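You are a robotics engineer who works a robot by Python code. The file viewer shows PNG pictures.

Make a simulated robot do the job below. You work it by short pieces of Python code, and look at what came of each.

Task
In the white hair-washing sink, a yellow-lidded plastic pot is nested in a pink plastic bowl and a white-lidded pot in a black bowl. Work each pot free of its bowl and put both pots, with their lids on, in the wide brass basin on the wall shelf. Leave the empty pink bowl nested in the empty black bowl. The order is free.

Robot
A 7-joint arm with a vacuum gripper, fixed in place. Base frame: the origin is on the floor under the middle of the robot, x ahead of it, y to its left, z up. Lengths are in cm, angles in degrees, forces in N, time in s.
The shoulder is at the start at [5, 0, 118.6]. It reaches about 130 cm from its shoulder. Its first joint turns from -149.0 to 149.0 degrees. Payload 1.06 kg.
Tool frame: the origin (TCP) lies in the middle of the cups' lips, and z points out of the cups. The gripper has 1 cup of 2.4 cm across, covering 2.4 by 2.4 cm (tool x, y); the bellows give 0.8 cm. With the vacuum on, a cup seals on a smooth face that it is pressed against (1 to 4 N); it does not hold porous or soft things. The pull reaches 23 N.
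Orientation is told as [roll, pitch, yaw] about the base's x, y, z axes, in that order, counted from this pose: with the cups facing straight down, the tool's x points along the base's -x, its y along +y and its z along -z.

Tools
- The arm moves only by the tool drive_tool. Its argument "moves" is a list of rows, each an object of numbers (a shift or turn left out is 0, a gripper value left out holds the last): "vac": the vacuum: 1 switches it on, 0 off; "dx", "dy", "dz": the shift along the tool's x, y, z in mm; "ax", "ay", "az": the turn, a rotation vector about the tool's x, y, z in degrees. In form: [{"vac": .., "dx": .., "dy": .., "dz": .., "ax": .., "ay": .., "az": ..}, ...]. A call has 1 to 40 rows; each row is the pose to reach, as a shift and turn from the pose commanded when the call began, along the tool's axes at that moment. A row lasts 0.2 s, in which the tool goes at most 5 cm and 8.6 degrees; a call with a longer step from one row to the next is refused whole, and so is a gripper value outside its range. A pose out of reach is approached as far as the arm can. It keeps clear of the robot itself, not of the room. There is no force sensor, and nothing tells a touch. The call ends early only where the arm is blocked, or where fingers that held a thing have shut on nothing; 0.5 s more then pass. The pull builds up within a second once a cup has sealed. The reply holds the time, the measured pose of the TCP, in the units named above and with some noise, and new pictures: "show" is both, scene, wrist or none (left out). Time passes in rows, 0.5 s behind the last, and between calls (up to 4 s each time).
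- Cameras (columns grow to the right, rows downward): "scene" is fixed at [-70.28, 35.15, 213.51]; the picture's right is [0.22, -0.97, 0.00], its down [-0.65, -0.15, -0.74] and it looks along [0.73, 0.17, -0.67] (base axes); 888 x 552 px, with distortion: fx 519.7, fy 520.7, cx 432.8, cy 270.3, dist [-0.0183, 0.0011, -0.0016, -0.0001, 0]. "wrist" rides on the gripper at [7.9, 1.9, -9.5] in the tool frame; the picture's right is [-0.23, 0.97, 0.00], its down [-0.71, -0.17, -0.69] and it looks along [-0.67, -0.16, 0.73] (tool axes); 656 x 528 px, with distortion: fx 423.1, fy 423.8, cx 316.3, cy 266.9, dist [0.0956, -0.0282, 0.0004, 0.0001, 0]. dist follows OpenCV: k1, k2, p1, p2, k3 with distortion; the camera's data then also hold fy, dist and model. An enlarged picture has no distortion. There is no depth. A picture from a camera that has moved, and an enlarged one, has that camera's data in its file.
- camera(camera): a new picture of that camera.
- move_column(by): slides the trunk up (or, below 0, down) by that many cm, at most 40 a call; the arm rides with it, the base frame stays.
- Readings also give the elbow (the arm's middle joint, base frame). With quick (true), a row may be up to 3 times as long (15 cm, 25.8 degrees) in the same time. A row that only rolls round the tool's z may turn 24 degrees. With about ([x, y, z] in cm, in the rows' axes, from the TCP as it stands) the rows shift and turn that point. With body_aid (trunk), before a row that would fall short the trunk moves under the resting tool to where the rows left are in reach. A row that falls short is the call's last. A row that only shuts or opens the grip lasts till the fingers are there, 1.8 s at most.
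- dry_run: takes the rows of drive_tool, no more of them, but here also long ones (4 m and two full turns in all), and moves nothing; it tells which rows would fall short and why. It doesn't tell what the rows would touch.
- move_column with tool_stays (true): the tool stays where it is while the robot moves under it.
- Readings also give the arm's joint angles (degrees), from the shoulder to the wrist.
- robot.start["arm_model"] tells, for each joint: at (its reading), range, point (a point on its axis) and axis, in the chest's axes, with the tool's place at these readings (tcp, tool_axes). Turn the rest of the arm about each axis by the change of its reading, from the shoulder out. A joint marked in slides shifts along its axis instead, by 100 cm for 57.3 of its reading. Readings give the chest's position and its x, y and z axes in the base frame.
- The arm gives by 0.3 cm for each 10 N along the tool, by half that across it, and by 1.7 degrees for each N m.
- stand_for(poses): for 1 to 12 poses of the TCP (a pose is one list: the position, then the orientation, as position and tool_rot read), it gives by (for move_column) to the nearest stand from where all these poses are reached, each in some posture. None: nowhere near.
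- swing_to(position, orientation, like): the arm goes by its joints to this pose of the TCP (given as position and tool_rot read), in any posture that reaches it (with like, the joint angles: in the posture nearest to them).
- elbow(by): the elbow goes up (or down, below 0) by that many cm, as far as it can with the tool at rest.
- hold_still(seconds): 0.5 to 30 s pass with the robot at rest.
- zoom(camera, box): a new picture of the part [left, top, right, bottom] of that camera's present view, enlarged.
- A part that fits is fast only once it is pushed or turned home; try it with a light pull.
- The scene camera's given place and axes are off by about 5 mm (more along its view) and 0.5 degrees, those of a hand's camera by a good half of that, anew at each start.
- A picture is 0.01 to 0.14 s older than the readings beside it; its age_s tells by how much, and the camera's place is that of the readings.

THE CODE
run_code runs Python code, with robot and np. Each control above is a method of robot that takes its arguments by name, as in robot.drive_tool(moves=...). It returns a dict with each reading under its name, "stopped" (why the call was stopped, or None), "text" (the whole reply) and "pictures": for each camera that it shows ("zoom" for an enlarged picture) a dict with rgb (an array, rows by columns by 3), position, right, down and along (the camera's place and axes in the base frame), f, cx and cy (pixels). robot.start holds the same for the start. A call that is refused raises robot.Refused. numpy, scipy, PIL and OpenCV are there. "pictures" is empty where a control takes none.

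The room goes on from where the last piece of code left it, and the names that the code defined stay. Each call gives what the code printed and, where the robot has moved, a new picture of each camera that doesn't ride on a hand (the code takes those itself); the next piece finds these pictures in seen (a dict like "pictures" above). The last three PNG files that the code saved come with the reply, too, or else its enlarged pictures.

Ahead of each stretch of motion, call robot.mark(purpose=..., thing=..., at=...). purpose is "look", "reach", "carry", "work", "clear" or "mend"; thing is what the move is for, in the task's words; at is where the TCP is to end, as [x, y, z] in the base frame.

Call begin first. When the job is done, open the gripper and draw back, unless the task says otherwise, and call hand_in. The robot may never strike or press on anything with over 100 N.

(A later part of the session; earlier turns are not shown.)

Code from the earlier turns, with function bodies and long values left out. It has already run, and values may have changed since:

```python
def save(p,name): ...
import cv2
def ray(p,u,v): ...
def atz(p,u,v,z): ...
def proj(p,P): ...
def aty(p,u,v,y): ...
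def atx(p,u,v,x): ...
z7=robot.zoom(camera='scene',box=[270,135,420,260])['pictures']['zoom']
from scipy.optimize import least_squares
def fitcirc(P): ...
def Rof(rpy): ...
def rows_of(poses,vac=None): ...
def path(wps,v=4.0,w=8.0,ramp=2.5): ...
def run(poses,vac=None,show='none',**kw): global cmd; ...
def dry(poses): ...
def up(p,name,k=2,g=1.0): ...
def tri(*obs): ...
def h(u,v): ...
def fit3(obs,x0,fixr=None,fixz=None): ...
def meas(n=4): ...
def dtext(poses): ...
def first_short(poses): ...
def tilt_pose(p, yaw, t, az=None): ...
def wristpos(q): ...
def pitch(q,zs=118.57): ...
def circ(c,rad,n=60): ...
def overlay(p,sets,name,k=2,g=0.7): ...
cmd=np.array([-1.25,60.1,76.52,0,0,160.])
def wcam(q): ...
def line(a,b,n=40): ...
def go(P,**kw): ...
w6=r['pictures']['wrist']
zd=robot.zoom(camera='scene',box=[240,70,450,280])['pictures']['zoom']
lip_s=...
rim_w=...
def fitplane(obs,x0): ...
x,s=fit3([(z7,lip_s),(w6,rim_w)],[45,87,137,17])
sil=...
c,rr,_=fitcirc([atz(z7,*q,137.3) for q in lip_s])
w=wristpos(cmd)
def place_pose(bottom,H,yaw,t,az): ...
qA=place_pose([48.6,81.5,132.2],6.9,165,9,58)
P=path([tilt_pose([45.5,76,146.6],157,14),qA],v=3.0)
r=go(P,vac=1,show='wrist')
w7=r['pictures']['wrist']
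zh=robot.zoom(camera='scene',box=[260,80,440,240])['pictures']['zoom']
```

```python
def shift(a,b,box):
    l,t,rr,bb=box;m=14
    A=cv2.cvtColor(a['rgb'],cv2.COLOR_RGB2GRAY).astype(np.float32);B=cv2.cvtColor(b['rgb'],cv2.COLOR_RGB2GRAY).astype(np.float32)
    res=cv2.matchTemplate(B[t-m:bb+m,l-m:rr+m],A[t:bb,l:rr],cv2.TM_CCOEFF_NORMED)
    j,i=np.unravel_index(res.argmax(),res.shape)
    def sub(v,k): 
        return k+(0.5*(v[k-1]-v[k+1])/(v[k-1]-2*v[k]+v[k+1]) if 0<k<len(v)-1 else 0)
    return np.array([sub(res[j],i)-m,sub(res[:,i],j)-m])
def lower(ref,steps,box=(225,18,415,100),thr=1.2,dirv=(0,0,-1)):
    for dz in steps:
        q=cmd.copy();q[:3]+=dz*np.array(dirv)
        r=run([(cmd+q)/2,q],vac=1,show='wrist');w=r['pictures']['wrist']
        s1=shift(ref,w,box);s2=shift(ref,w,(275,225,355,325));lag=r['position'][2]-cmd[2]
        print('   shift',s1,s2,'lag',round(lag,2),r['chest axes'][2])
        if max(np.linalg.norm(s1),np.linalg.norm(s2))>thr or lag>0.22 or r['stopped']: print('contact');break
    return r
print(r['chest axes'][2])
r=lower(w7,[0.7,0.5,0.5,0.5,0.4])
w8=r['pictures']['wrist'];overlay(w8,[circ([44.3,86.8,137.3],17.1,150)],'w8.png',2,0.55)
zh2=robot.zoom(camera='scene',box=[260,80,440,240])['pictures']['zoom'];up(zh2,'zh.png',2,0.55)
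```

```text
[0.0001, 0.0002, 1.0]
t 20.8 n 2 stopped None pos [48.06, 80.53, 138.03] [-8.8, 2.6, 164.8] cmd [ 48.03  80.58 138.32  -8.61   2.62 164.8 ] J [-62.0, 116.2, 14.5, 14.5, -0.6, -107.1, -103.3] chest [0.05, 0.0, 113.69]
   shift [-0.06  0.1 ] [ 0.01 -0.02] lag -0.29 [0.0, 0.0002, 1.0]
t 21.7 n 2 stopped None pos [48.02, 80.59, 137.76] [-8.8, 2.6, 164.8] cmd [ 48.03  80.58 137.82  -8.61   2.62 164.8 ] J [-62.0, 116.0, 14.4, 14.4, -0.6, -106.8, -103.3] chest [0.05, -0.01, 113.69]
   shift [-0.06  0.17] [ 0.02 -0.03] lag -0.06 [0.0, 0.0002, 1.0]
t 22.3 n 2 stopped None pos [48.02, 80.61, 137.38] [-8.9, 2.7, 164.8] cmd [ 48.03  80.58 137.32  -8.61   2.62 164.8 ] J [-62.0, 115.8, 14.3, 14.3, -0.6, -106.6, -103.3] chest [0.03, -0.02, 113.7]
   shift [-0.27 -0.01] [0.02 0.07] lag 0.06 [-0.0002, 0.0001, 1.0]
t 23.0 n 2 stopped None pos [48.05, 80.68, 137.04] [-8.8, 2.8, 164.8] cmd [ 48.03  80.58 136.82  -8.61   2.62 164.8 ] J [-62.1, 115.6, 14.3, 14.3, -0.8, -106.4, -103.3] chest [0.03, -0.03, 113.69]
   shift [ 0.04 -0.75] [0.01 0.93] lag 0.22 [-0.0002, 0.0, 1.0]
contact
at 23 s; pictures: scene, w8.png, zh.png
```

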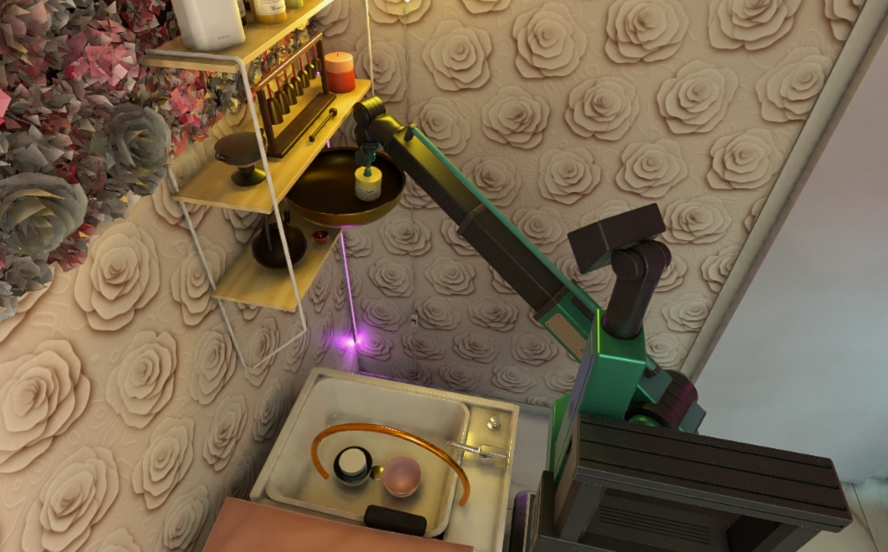

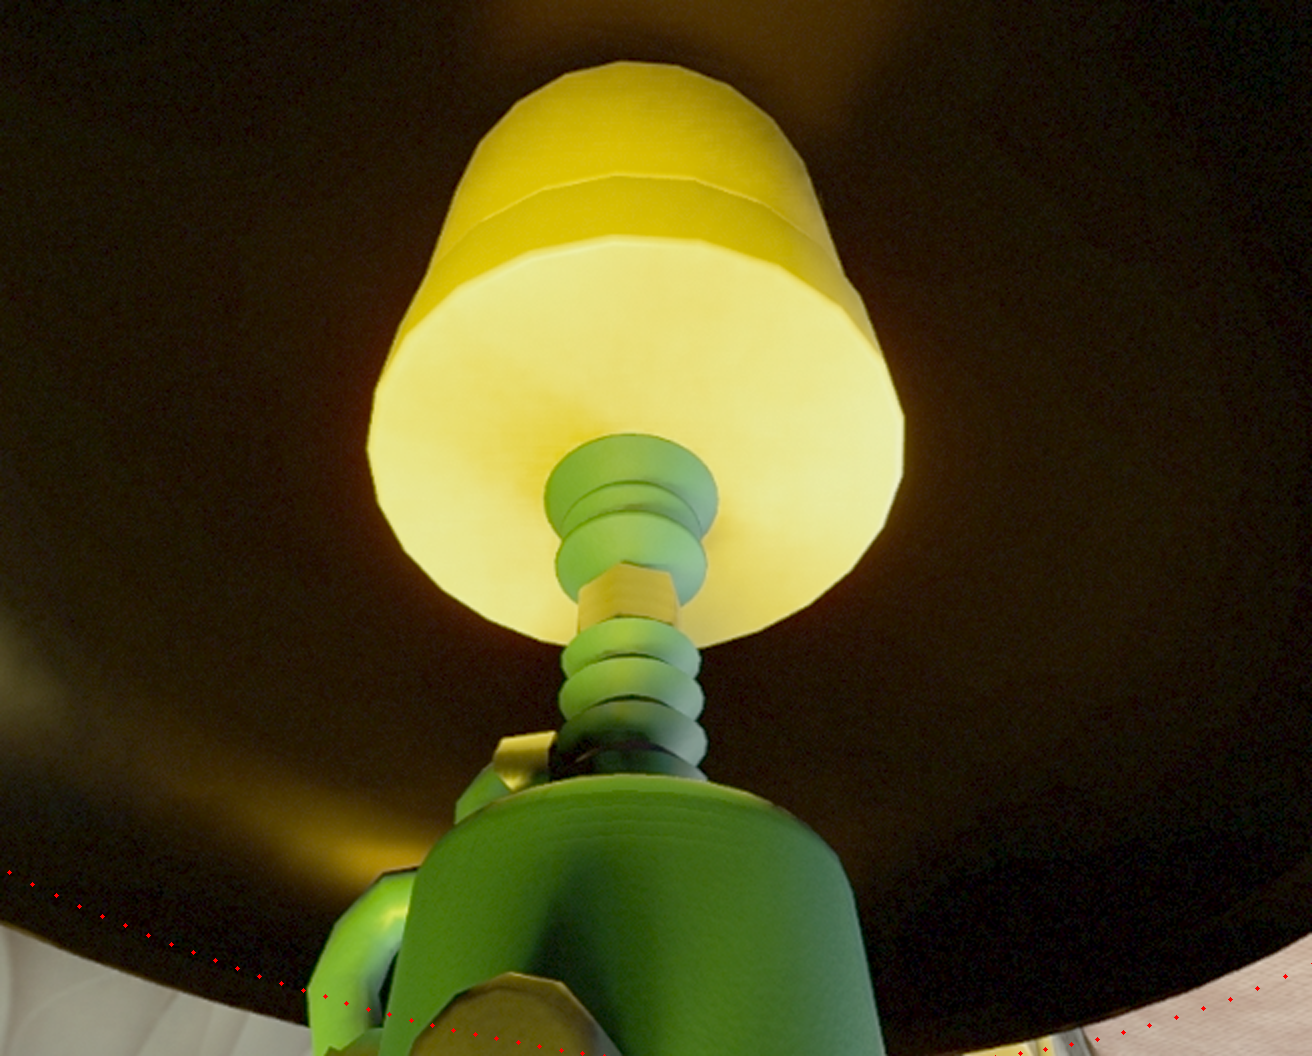

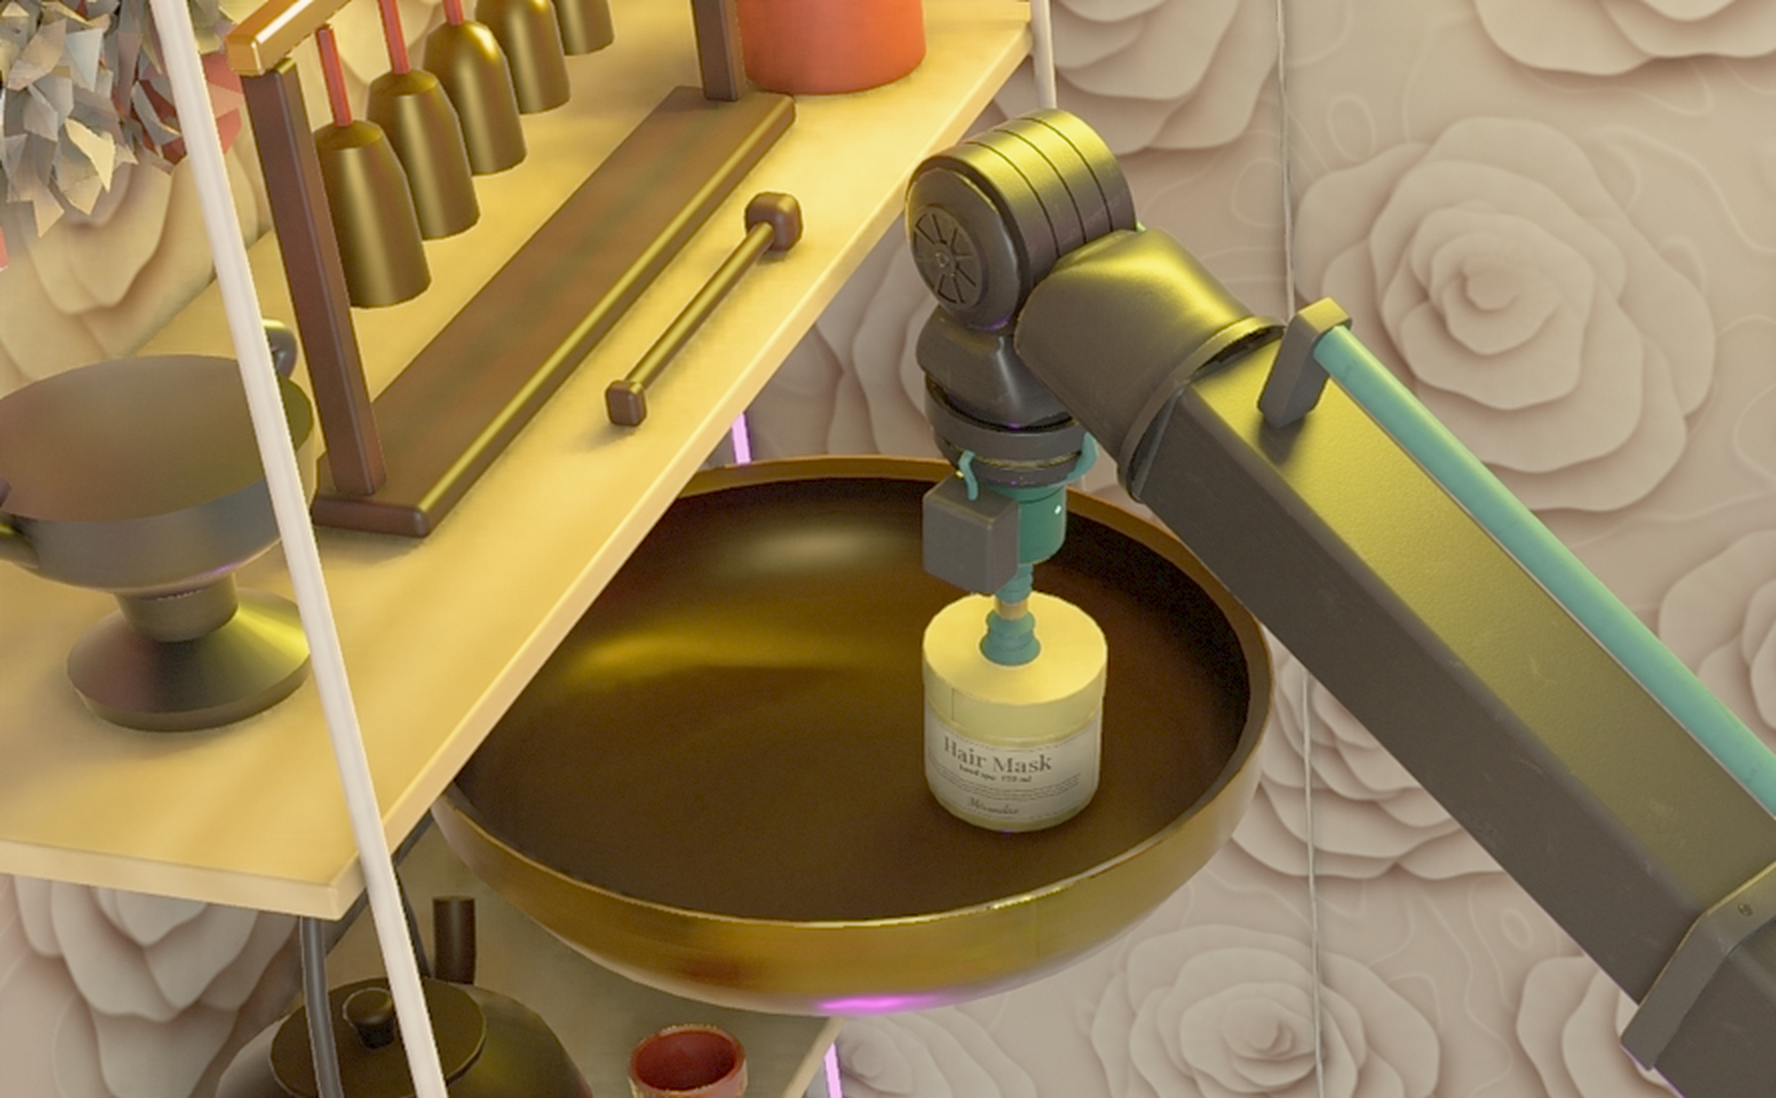

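```python
qB=place_pose([48.7,85.3,131.2],6.9,165,16.3,77)
q1=cmd.copy();q1[2]=137.55
qm=place_pose([48.65,83.0,131.25],6.9,165,11.8,68)
P=path([q1,qm,qB],v=0.7,w=2.5,ramp=1.5)
for q in P:
    b=q[:3]+6.9*Rof(q[3:])[:,2];print(q[:3],'bottom',b,'wrist',wristpos(q))
robot.mark(purpose='mend',thing='yellow-lidded pot',at=list(map(float,qB[:3])))
r=go(P,vac=1,show='wrist');print(r['chest axes'])
w9=r['pictures']['wrist'];print(shift(w7,w9,(225,18,415,100)),shift(w7,w9,(275,225,355,325)))
zh3=robot.zoom(camera='scene',box=[260,80,440,240])['pictures']['zoom'];up(zh3,'zh.png',2,0.55)
def basin_shift(z): return shift(zh,z,(355,228,440,250)),shift(zh,z,(440,420,560,470)),shift(zh,z,(600,330,640,400))
print(basin_shift(zh2),basin_shift(zh3))
```

```text
[ 48.03  80.58 137.03] bottom [ 48.6   81.5  130.22] wrist [ 46.43  78.02 156.1 ]
[ 48.03  80.65 137.67] bottom [ 48.6   81.59 130.86] wrist [ 46.44  78.02 156.73]
[ 48.08  81.25 137.94] bottom [ 48.63  82.4  131.16] wrist [ 46.55  78.02 156.91]
[ 48.14  81.9  138.  ] bottom [ 48.66  83.28 131.26] wrist [ 46.69  78.04 156.86]
[ 48.19  82.55 137.98] bottom [ 48.68  84.16 131.29] wrist [ 46.83  78.07 156.7 ]
[ 48.25  83.2  137.88] bottom [ 48.7   85.02 131.24] wrist [ 46.99  78.12 156.46]
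[ 48.26  83.41 137.82] bottom [ 48.7  85.3 131.2] wrist [ 47.05  78.14 156.35]
t 24.7 n 7 stopped None pos [48.16, 83.52, 137.76] [-16.2, -0.5, 165.0] cmd [ 48.26  83.41 137.82 -16.29  -0.56 165.08] J [-61.8, 115.7, 14.5, 14.5, 4.1, -99.9, -101.9] chest [0.05, -0.01, 113.69]
[[1.0, 0.0, 0.0], [0.0, 1.0, -0.0002], [0.0, 0.0002, 1.0]]
[-0.12  0.24] [0.09 0.77]
(array([-0.61, -5.21]), array([12.06,  3.86]), array([ 5.35, 10.31])) (array([-0.02, -0.02]), array([-0.06, -0.04]), array([0.  , 0.02]))
at 25 s; pictures: scene, zh.png
```

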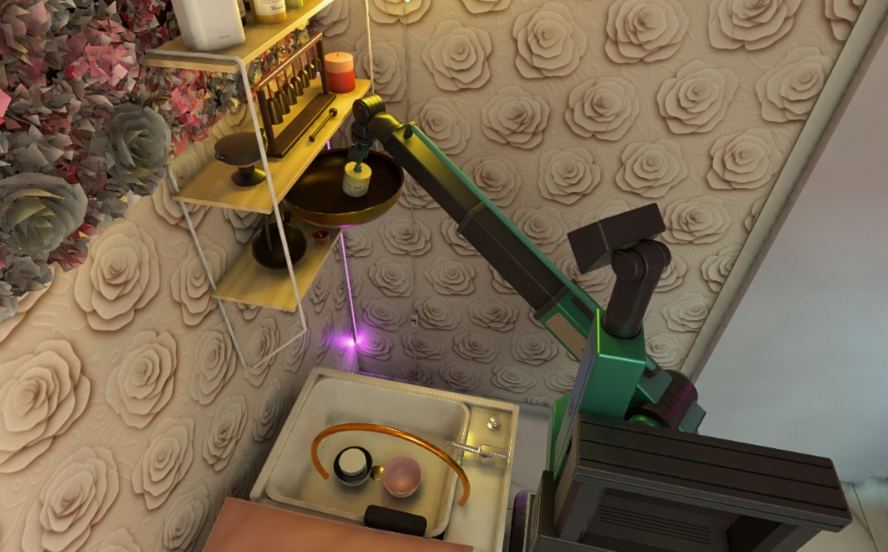

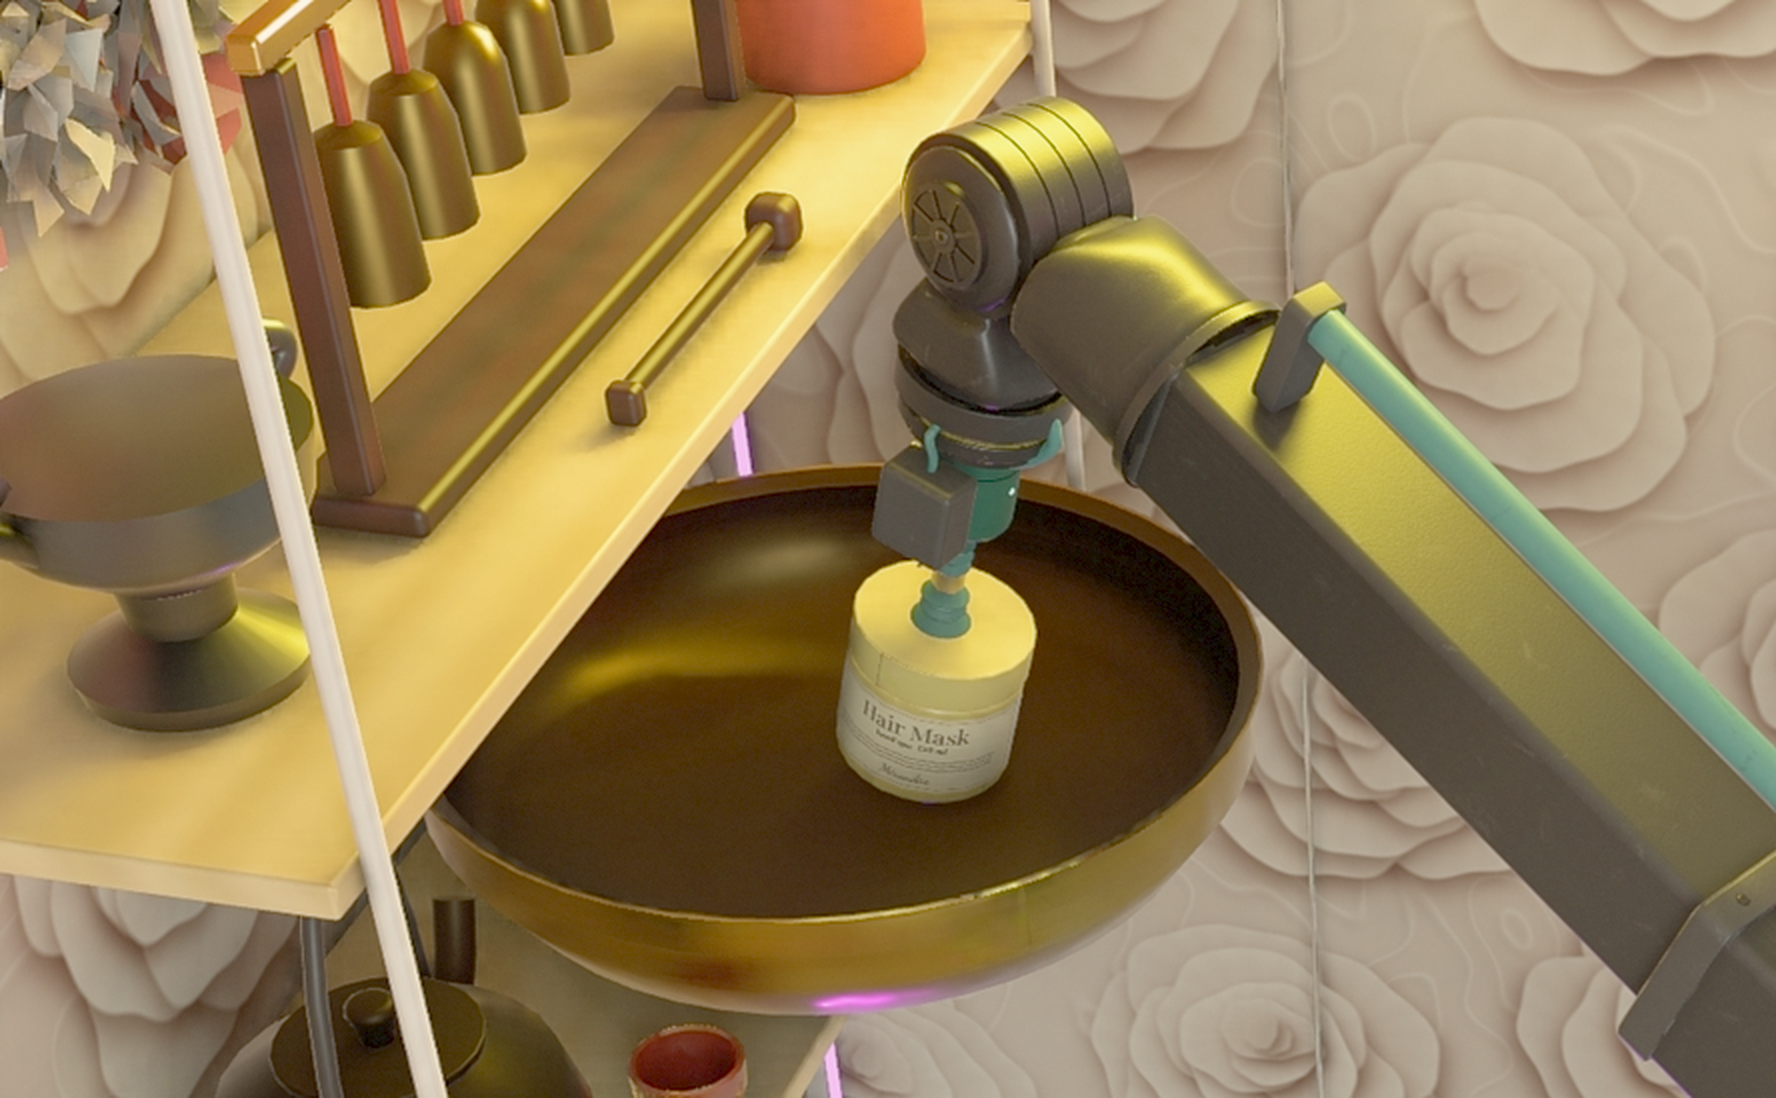

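```python
def lower2(ref,steps,zref,box=(225,18,415,100),c0=0.0002):
    for dz in steps:
        q=cmd.copy();q[2]-=dz
        r=run([(cmd+q)/2,q],vac=1,show='wrist');w=r['pictures']['wrist']
        z=robot.zoom(camera='scene',box=[260,80,440,240])['pictures']['zoom']
        b=shift(zref,z,(355,228,430,250))
        s1=shift(ref,w,box);s2=shift(ref,w,(275,225,355,325));lag=r['position'][2]-cmd[2];ca=r['chest axes'][2]
        print('   shift',s1,s2,'lag',round(lag,2),ca,'basin',b)
        if max(np.linalg.norm(s1),np.linalg.norm(s2))>0.7 or lag>0.2 or r['stopped'] or abs(b[1])>0.4 or ca[0]+ca[1]<c0-0.00015: print('contact');break
    return r,z
robot.mark(purpose='carry',thing='yellow-lidded pot',at=[48.3,83.4,137.0])
r,z=lower2(w9,[0.45,0.3,0.3,0.3,0.3],zh)
up(z,'zh.png',2,0.55)
```

```text
t 25.4 n 2 stopped None pos [48.41, 83.56, 137.37] [-16.2, -0.5, 165.0] cmd [ 48.26  83.41 137.37 -16.29  -0.56 165.08] J [-61.8, 115.4, 14.4, 14.4, 4.1, -99.7, -101.9] chest [0.05, 0.0, 113.69]
   shift [-0.03 -0.04] [ 0.02 -0.33] lag -0.0 [0.0, 0.0003, 1.0] basin [-0.   -0.01]
t 26.1 n 2 stopped None pos [48.36, 83.72, 137.13] [-16.2, -0.5, 165.0] cmd [ 48.26  83.41 137.07 -16.29  -0.56 165.08] J [-61.8, 115.3, 14.4, 14.4, 4.1, -99.6, -101.9] chest [0.06, 0.0, 113.69]
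   shift [-0.04 -0.1 ] [-0.05 -0.66] lag 0.06 [0.0001, 0.0003, 1.0] basin [ 0.   -0.01]
t 26.8 n 2 stopped None pos [48.2, 83.44, 137.17] [-16.4, -0.5, 165.0] cmd [ 48.26  83.41 136.77 -16.29  -0.56 165.08] J [-61.7, 115.3, 14.4, 14.4, 4.2, -99.4, -102.0] chest [0.02, -0.04, 113.7]
   shift [-1.13  0.51] [ 0.02 -0.08] lag 0.4 [-0.0003, -0.0001, 1.0] basin [ 0.01 -0.01]
contact
at 27 s; pictures: scene, zh.png
```

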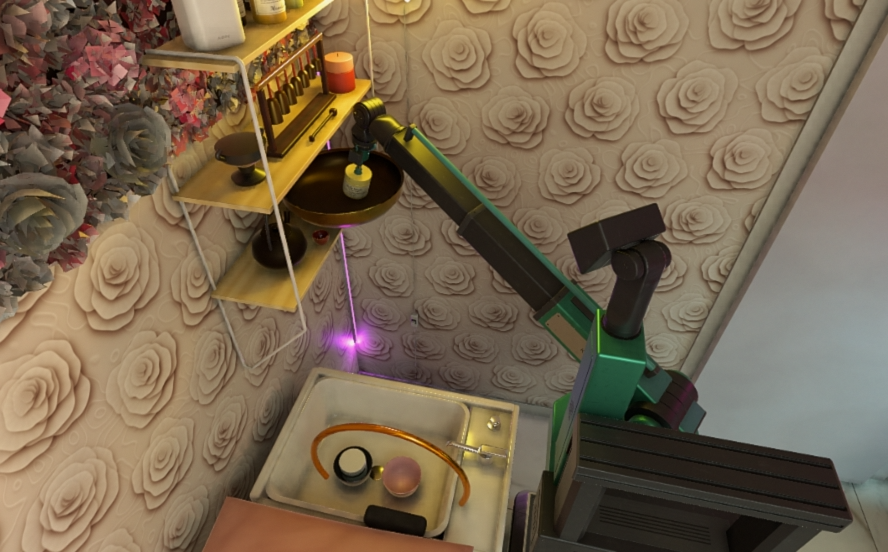

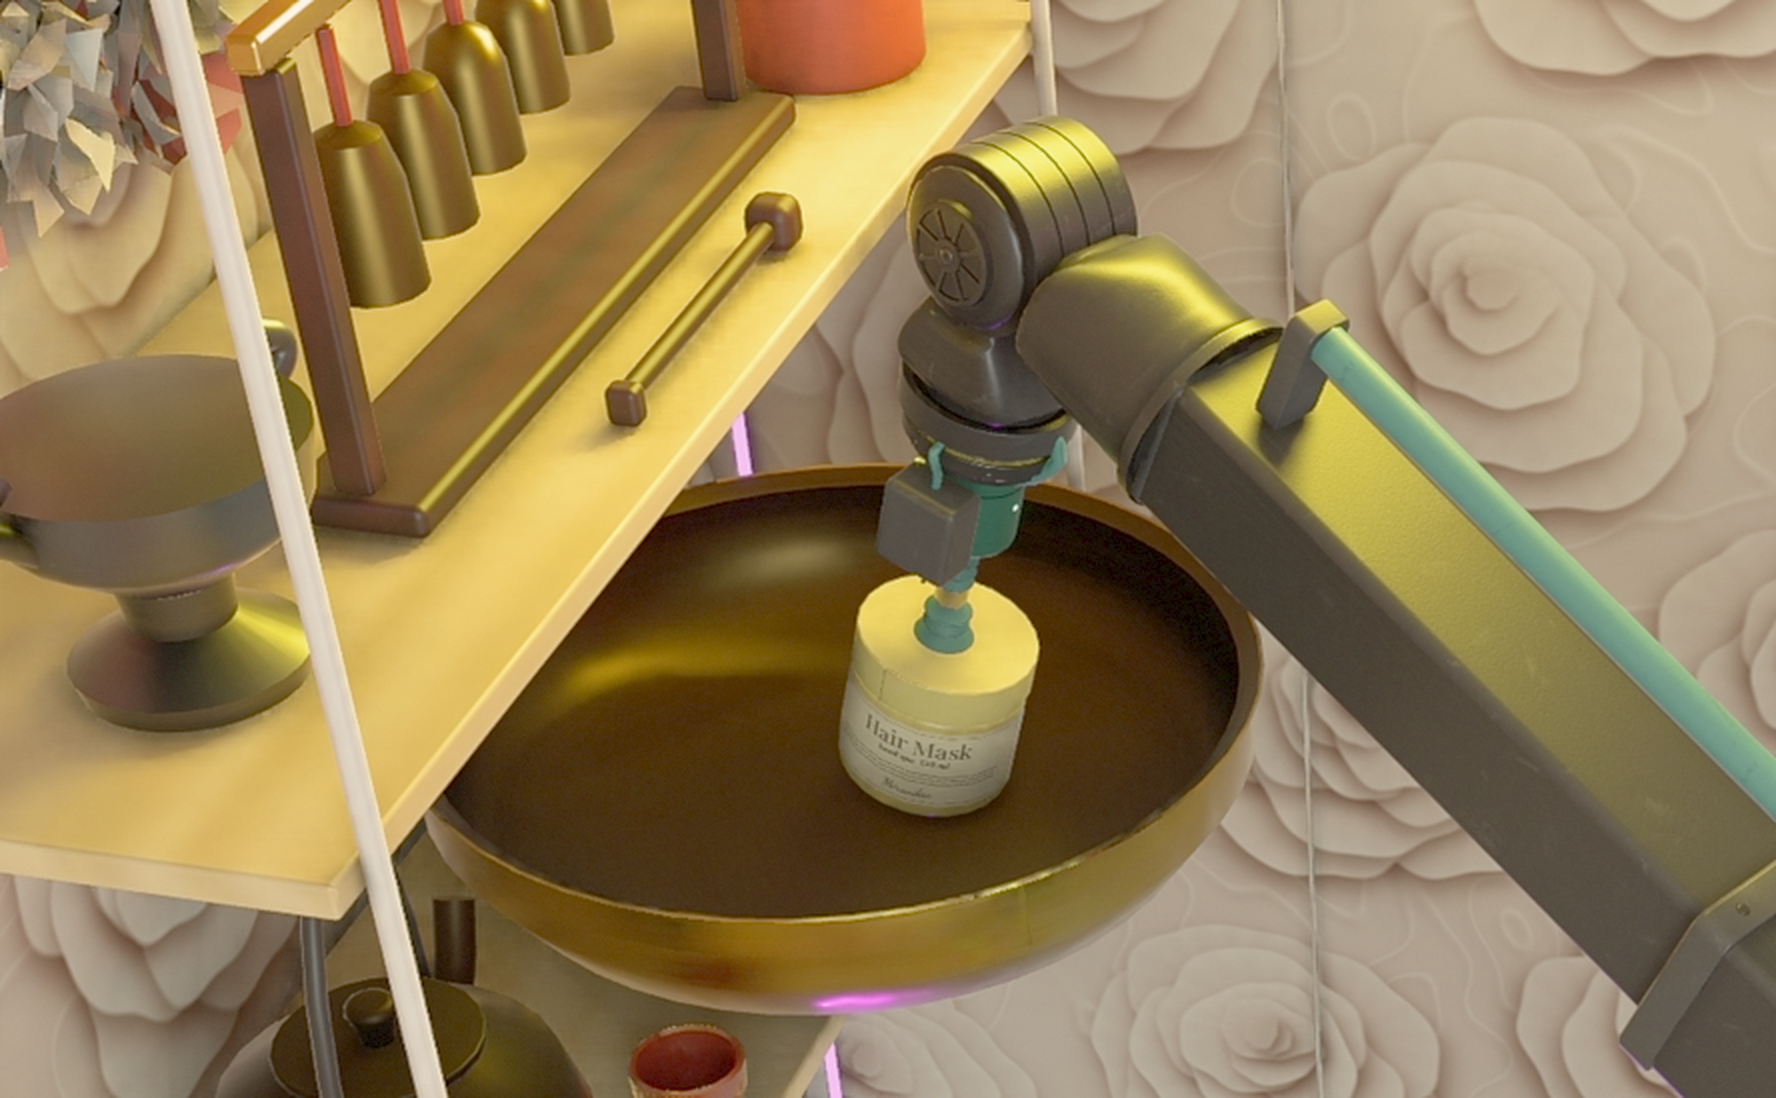

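```python
q0=cmd.copy();q0[2]=137.05
keep=cmd.copy();cmd=q0.copy()
qa=q0.copy();qa[:3]-=3.5*Rof(q0[3:])[:,2];qa[1]-=0.5
Pb=path([qa,tilt_pose([44,73,142.5],165,16),tilt_pose([38,65,141],165,16)],v=4.0)
cmd=keep
P=np.vstack([[q0]*4,Pb])
print(max(wristpos(q)[1] for q in P))
robot.mark(purpose='clear',thing='yellow-lidded pot',at=[38,65,141])
r=go(P,vac=0,show='wrist')
w10=r['pictures']['wrist'];up(w10,'w10.png',1,0.55)
zh4=robot.zoom(camera='scene',box=[260,80,440,240])['pictures']['zoom'];up(zh4,'zh.png',2,0.55);print(basin_shift(zh4))
```

```text
78.13500112891977
t 29.9 n 13 stopped None pos [38.14, 64.99, 141.29] [-15.9, 3.3, 164.4] cmd [ 38.    65.   141.   -15.67   3.26 164.55] J [-63.0, 124.3, 9.7, 9.7, 0.0, -108.1, -102.0] chest [0.05, -0.01, 113.69]
(array([ 0.01, -0.03]), array([-0.21, -0.11]), array([-0.1 ,  0.29]))
at 30 s; pictures: scene, w10.png, zh.png
```

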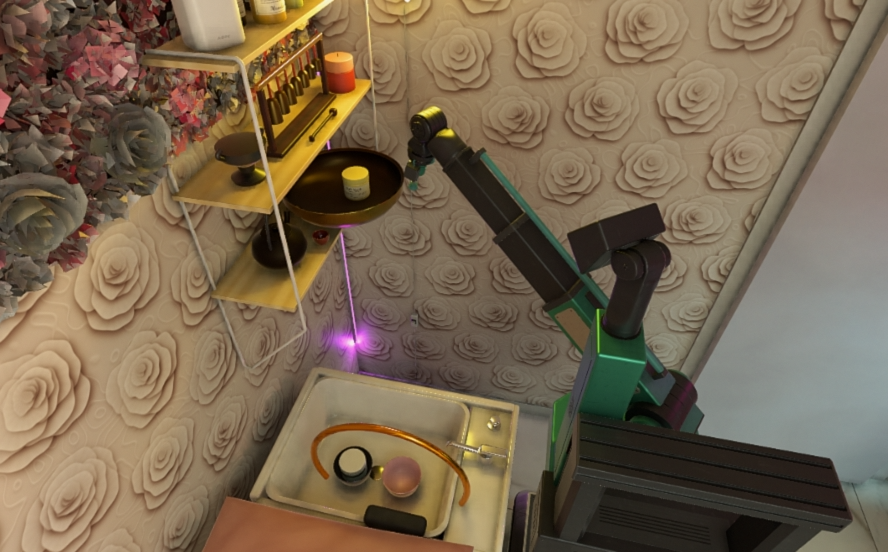

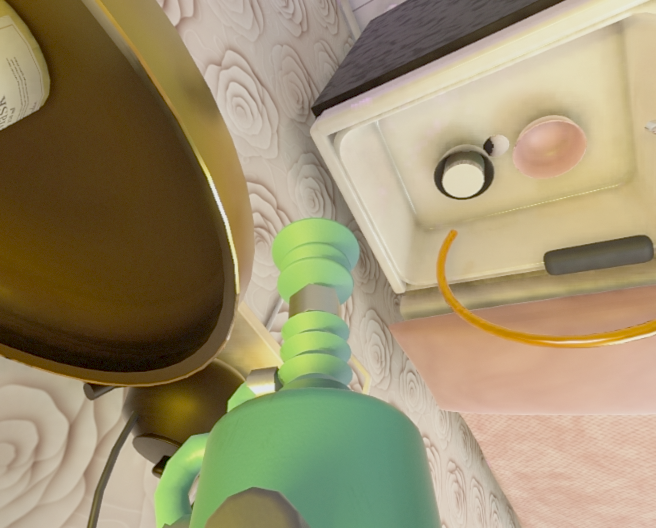

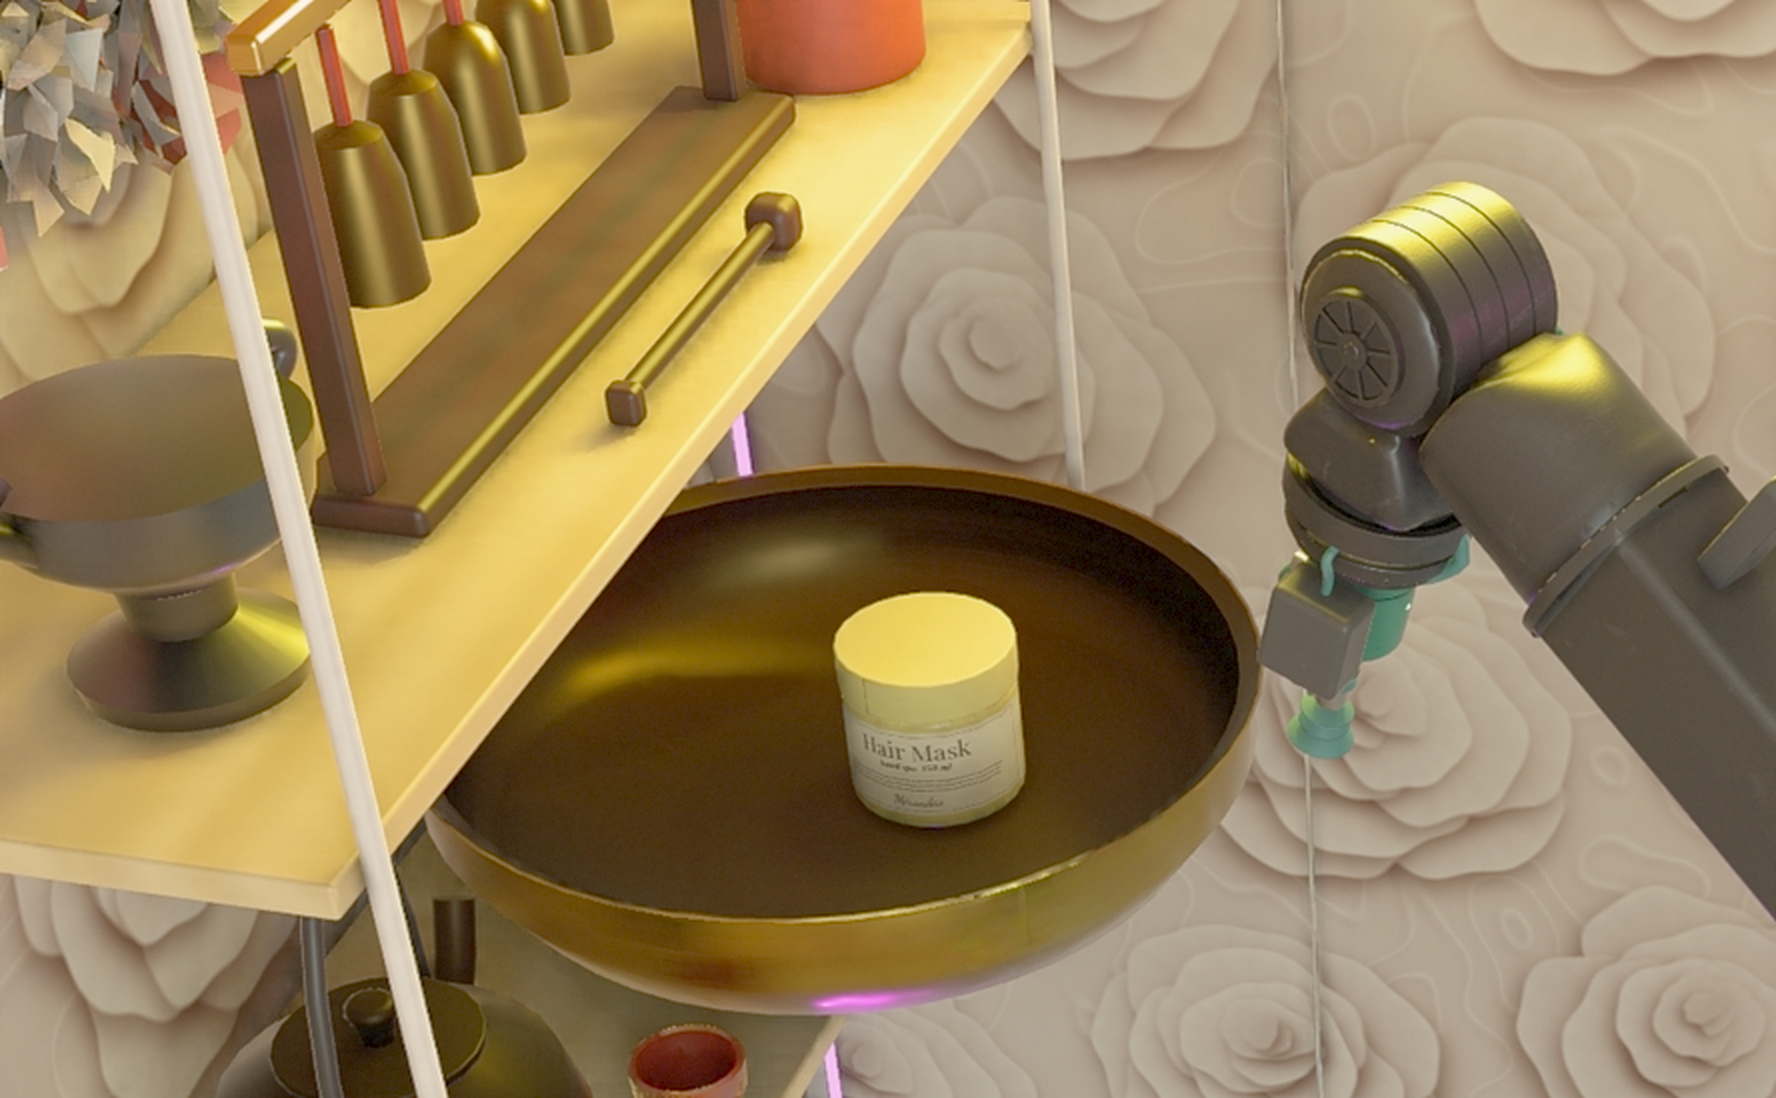

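```python
yl=[h(*q) for q in [(834,645),(850,614),(890,597),(940,592),(990,603),(1016,632),(1003,664),(960,684),(910,688),(860,676)]]
for z in (136,136.4): print(fitcirc([atz(zh4,*q,z) for q in yl]))
P=path([tilt_pose([28,62,126],163,9),[8,69.5,96,0,0,160],[-1.1,73.8,80,0,0,160],[-1.1,73.8,73.5,0,0,160]],v=4.5)
robot.mark(purpose='reach',thing='white-lidded pot',at=[-1.1,73.8,70.3])
r=go(P,vac=0,show='wrist')
if r:
    w11=r['pictures']['wrist'];overlay(w11,[circ([-1.1,75.3,70.5],3.85)],'w11.png')
```

```text
(array([48.98, 84.8 ]), np.float64(3.770048670421551), np.float64(0.07515325262946806))
(array([48.36, 84.54]), np.float64(3.7505928651271696), np.float64(0.07476541491753426))
t 34.4 n 21 stopped None pos [-1.26, 73.57, 73.4] [0.0, 0.0, 159.9] cmd [ -1.1  73.8  73.5   0.    0.  160. ] J [-94.8, 74.1, 8.3, 8.3, 0.1, -74.0, -65.3] chest [0.04, -0.01, 113.69]
at 34 s; pictures: scene, w11.png
```

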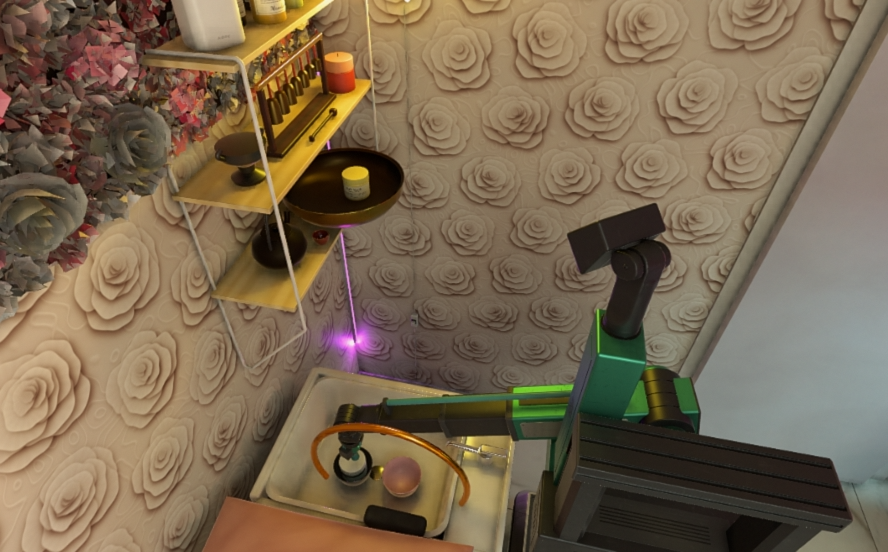

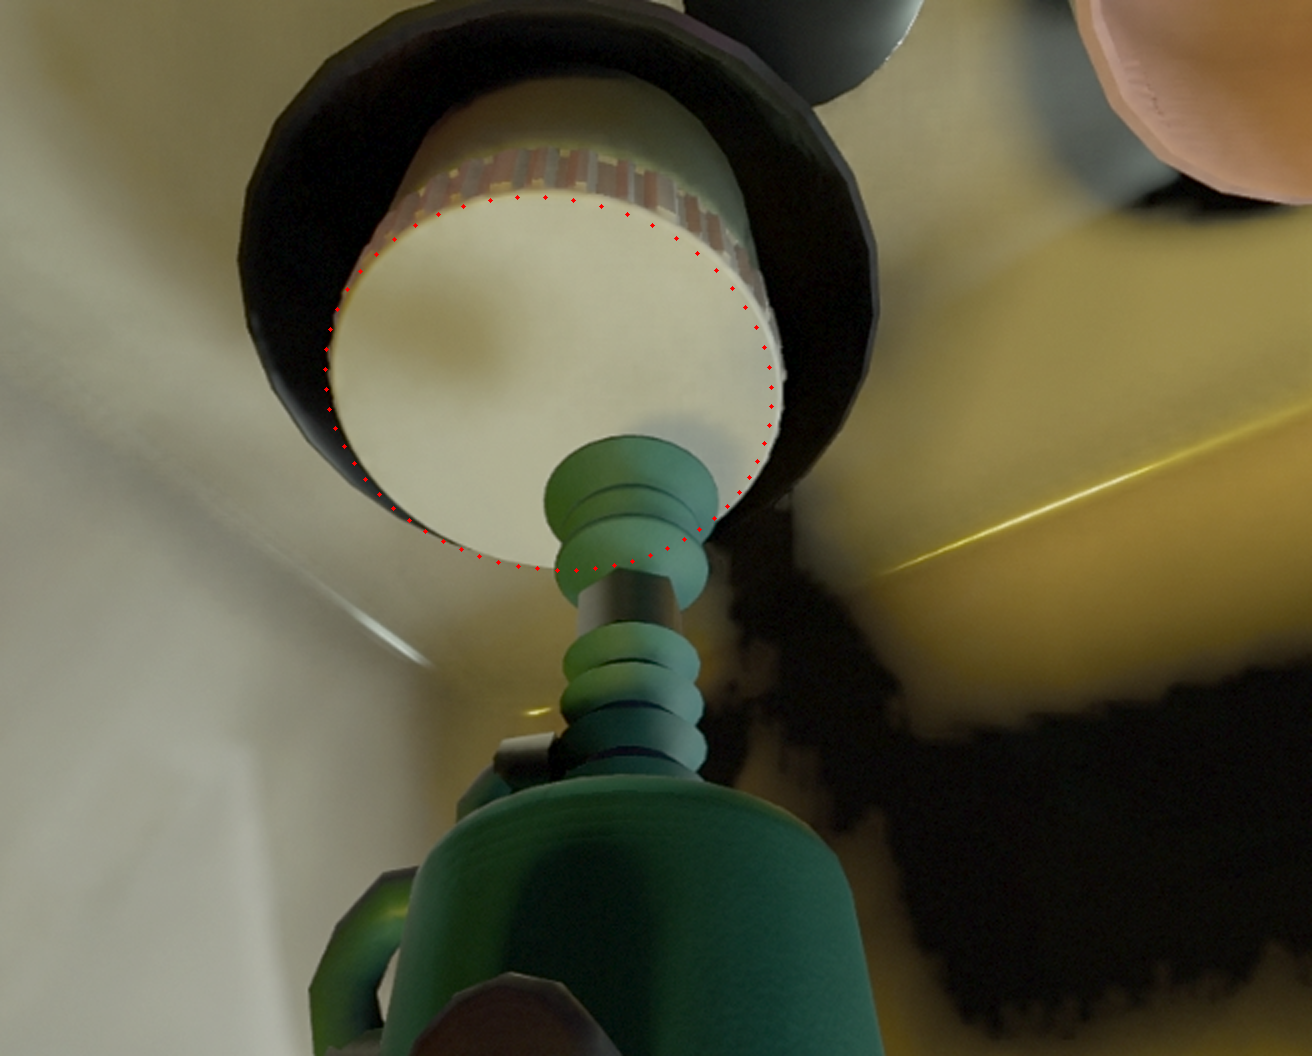

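```python
P=path([[-1.0,73.75,70.2,0,0,160]],v=1.5,ramp=2)
r=go(P,vac=1,show='wrist');print(r['chest axes'])
w12=r['pictures']['wrist'];up(w12,'w12.png',1,0.7)
```

```text
t 35.7 n 5 stopped None pos [-1.02, 73.67, 70.35] [-0.1, -0.1, 159.9] cmd [ -1.    73.75  70.2    0.     0.   160.  ] J [-94.7, 72.0, 8.5, 8.5, 0.1, -71.9, -65.4] chest [0.0, -0.17, 113.7]
[[1.0, 0.0001, 0.0001], [-0.0001, 1.0, 0.0008], [-0.0001, -0.0008, 1.0]]
at 36 s; pictures: scene, w12.png
```

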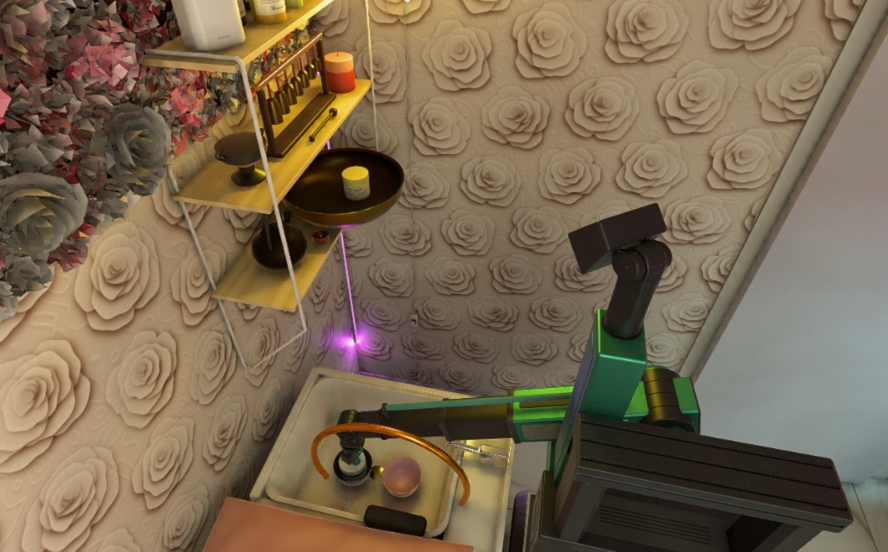

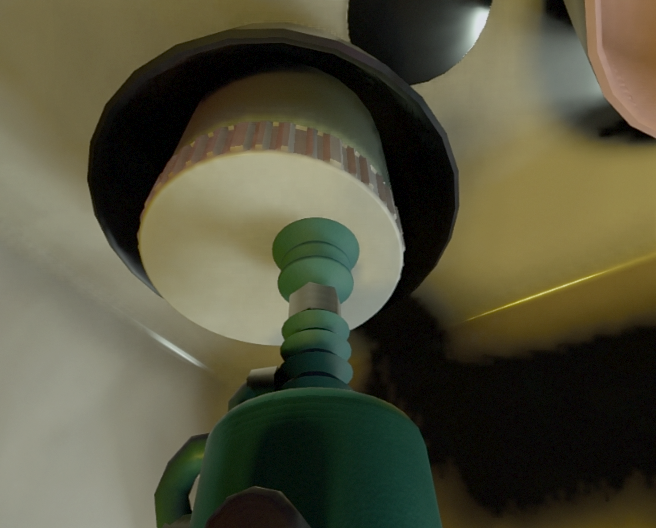

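```python
robot.mark(purpose='work',thing='white-lidded pot',at=[-1.0,73.75,72.7])
P=np.array([[-1.0,73.75,z,0,0,160] for z in (70.25,70.3,70.6,71.3,72.1,72.7)])
r=go(P,vac=1,show='wrist');print(r['chest axes'])
w13=r['pictures']['wrist'];up(w13,'w13.png',2,0.6)
zi=robot.zoom(camera='scene',box=[325,435,430,505])['pictures']['zoom'];up(zi,'zi.png',1,0.7)
```

```text
t 37.1 n 6 stopped None pos [-0.97, 73.85, 72.79] [0.0, 0.0, 159.9] cmd [ -1.    73.75  72.7    0.     0.   160.  ] J [-94.6, 73.7, 8.3, 8.3, 0.1, -73.6, -65.5] chest [-0.12, -0.07, 113.66]
[[1.0, -0.0001, 0.0001], [0.0001, 1.0, -0.0001], [-0.0001, 0.0001, 1.0]]
at 37 s; pictures: scene, w13.png, zi.png
```

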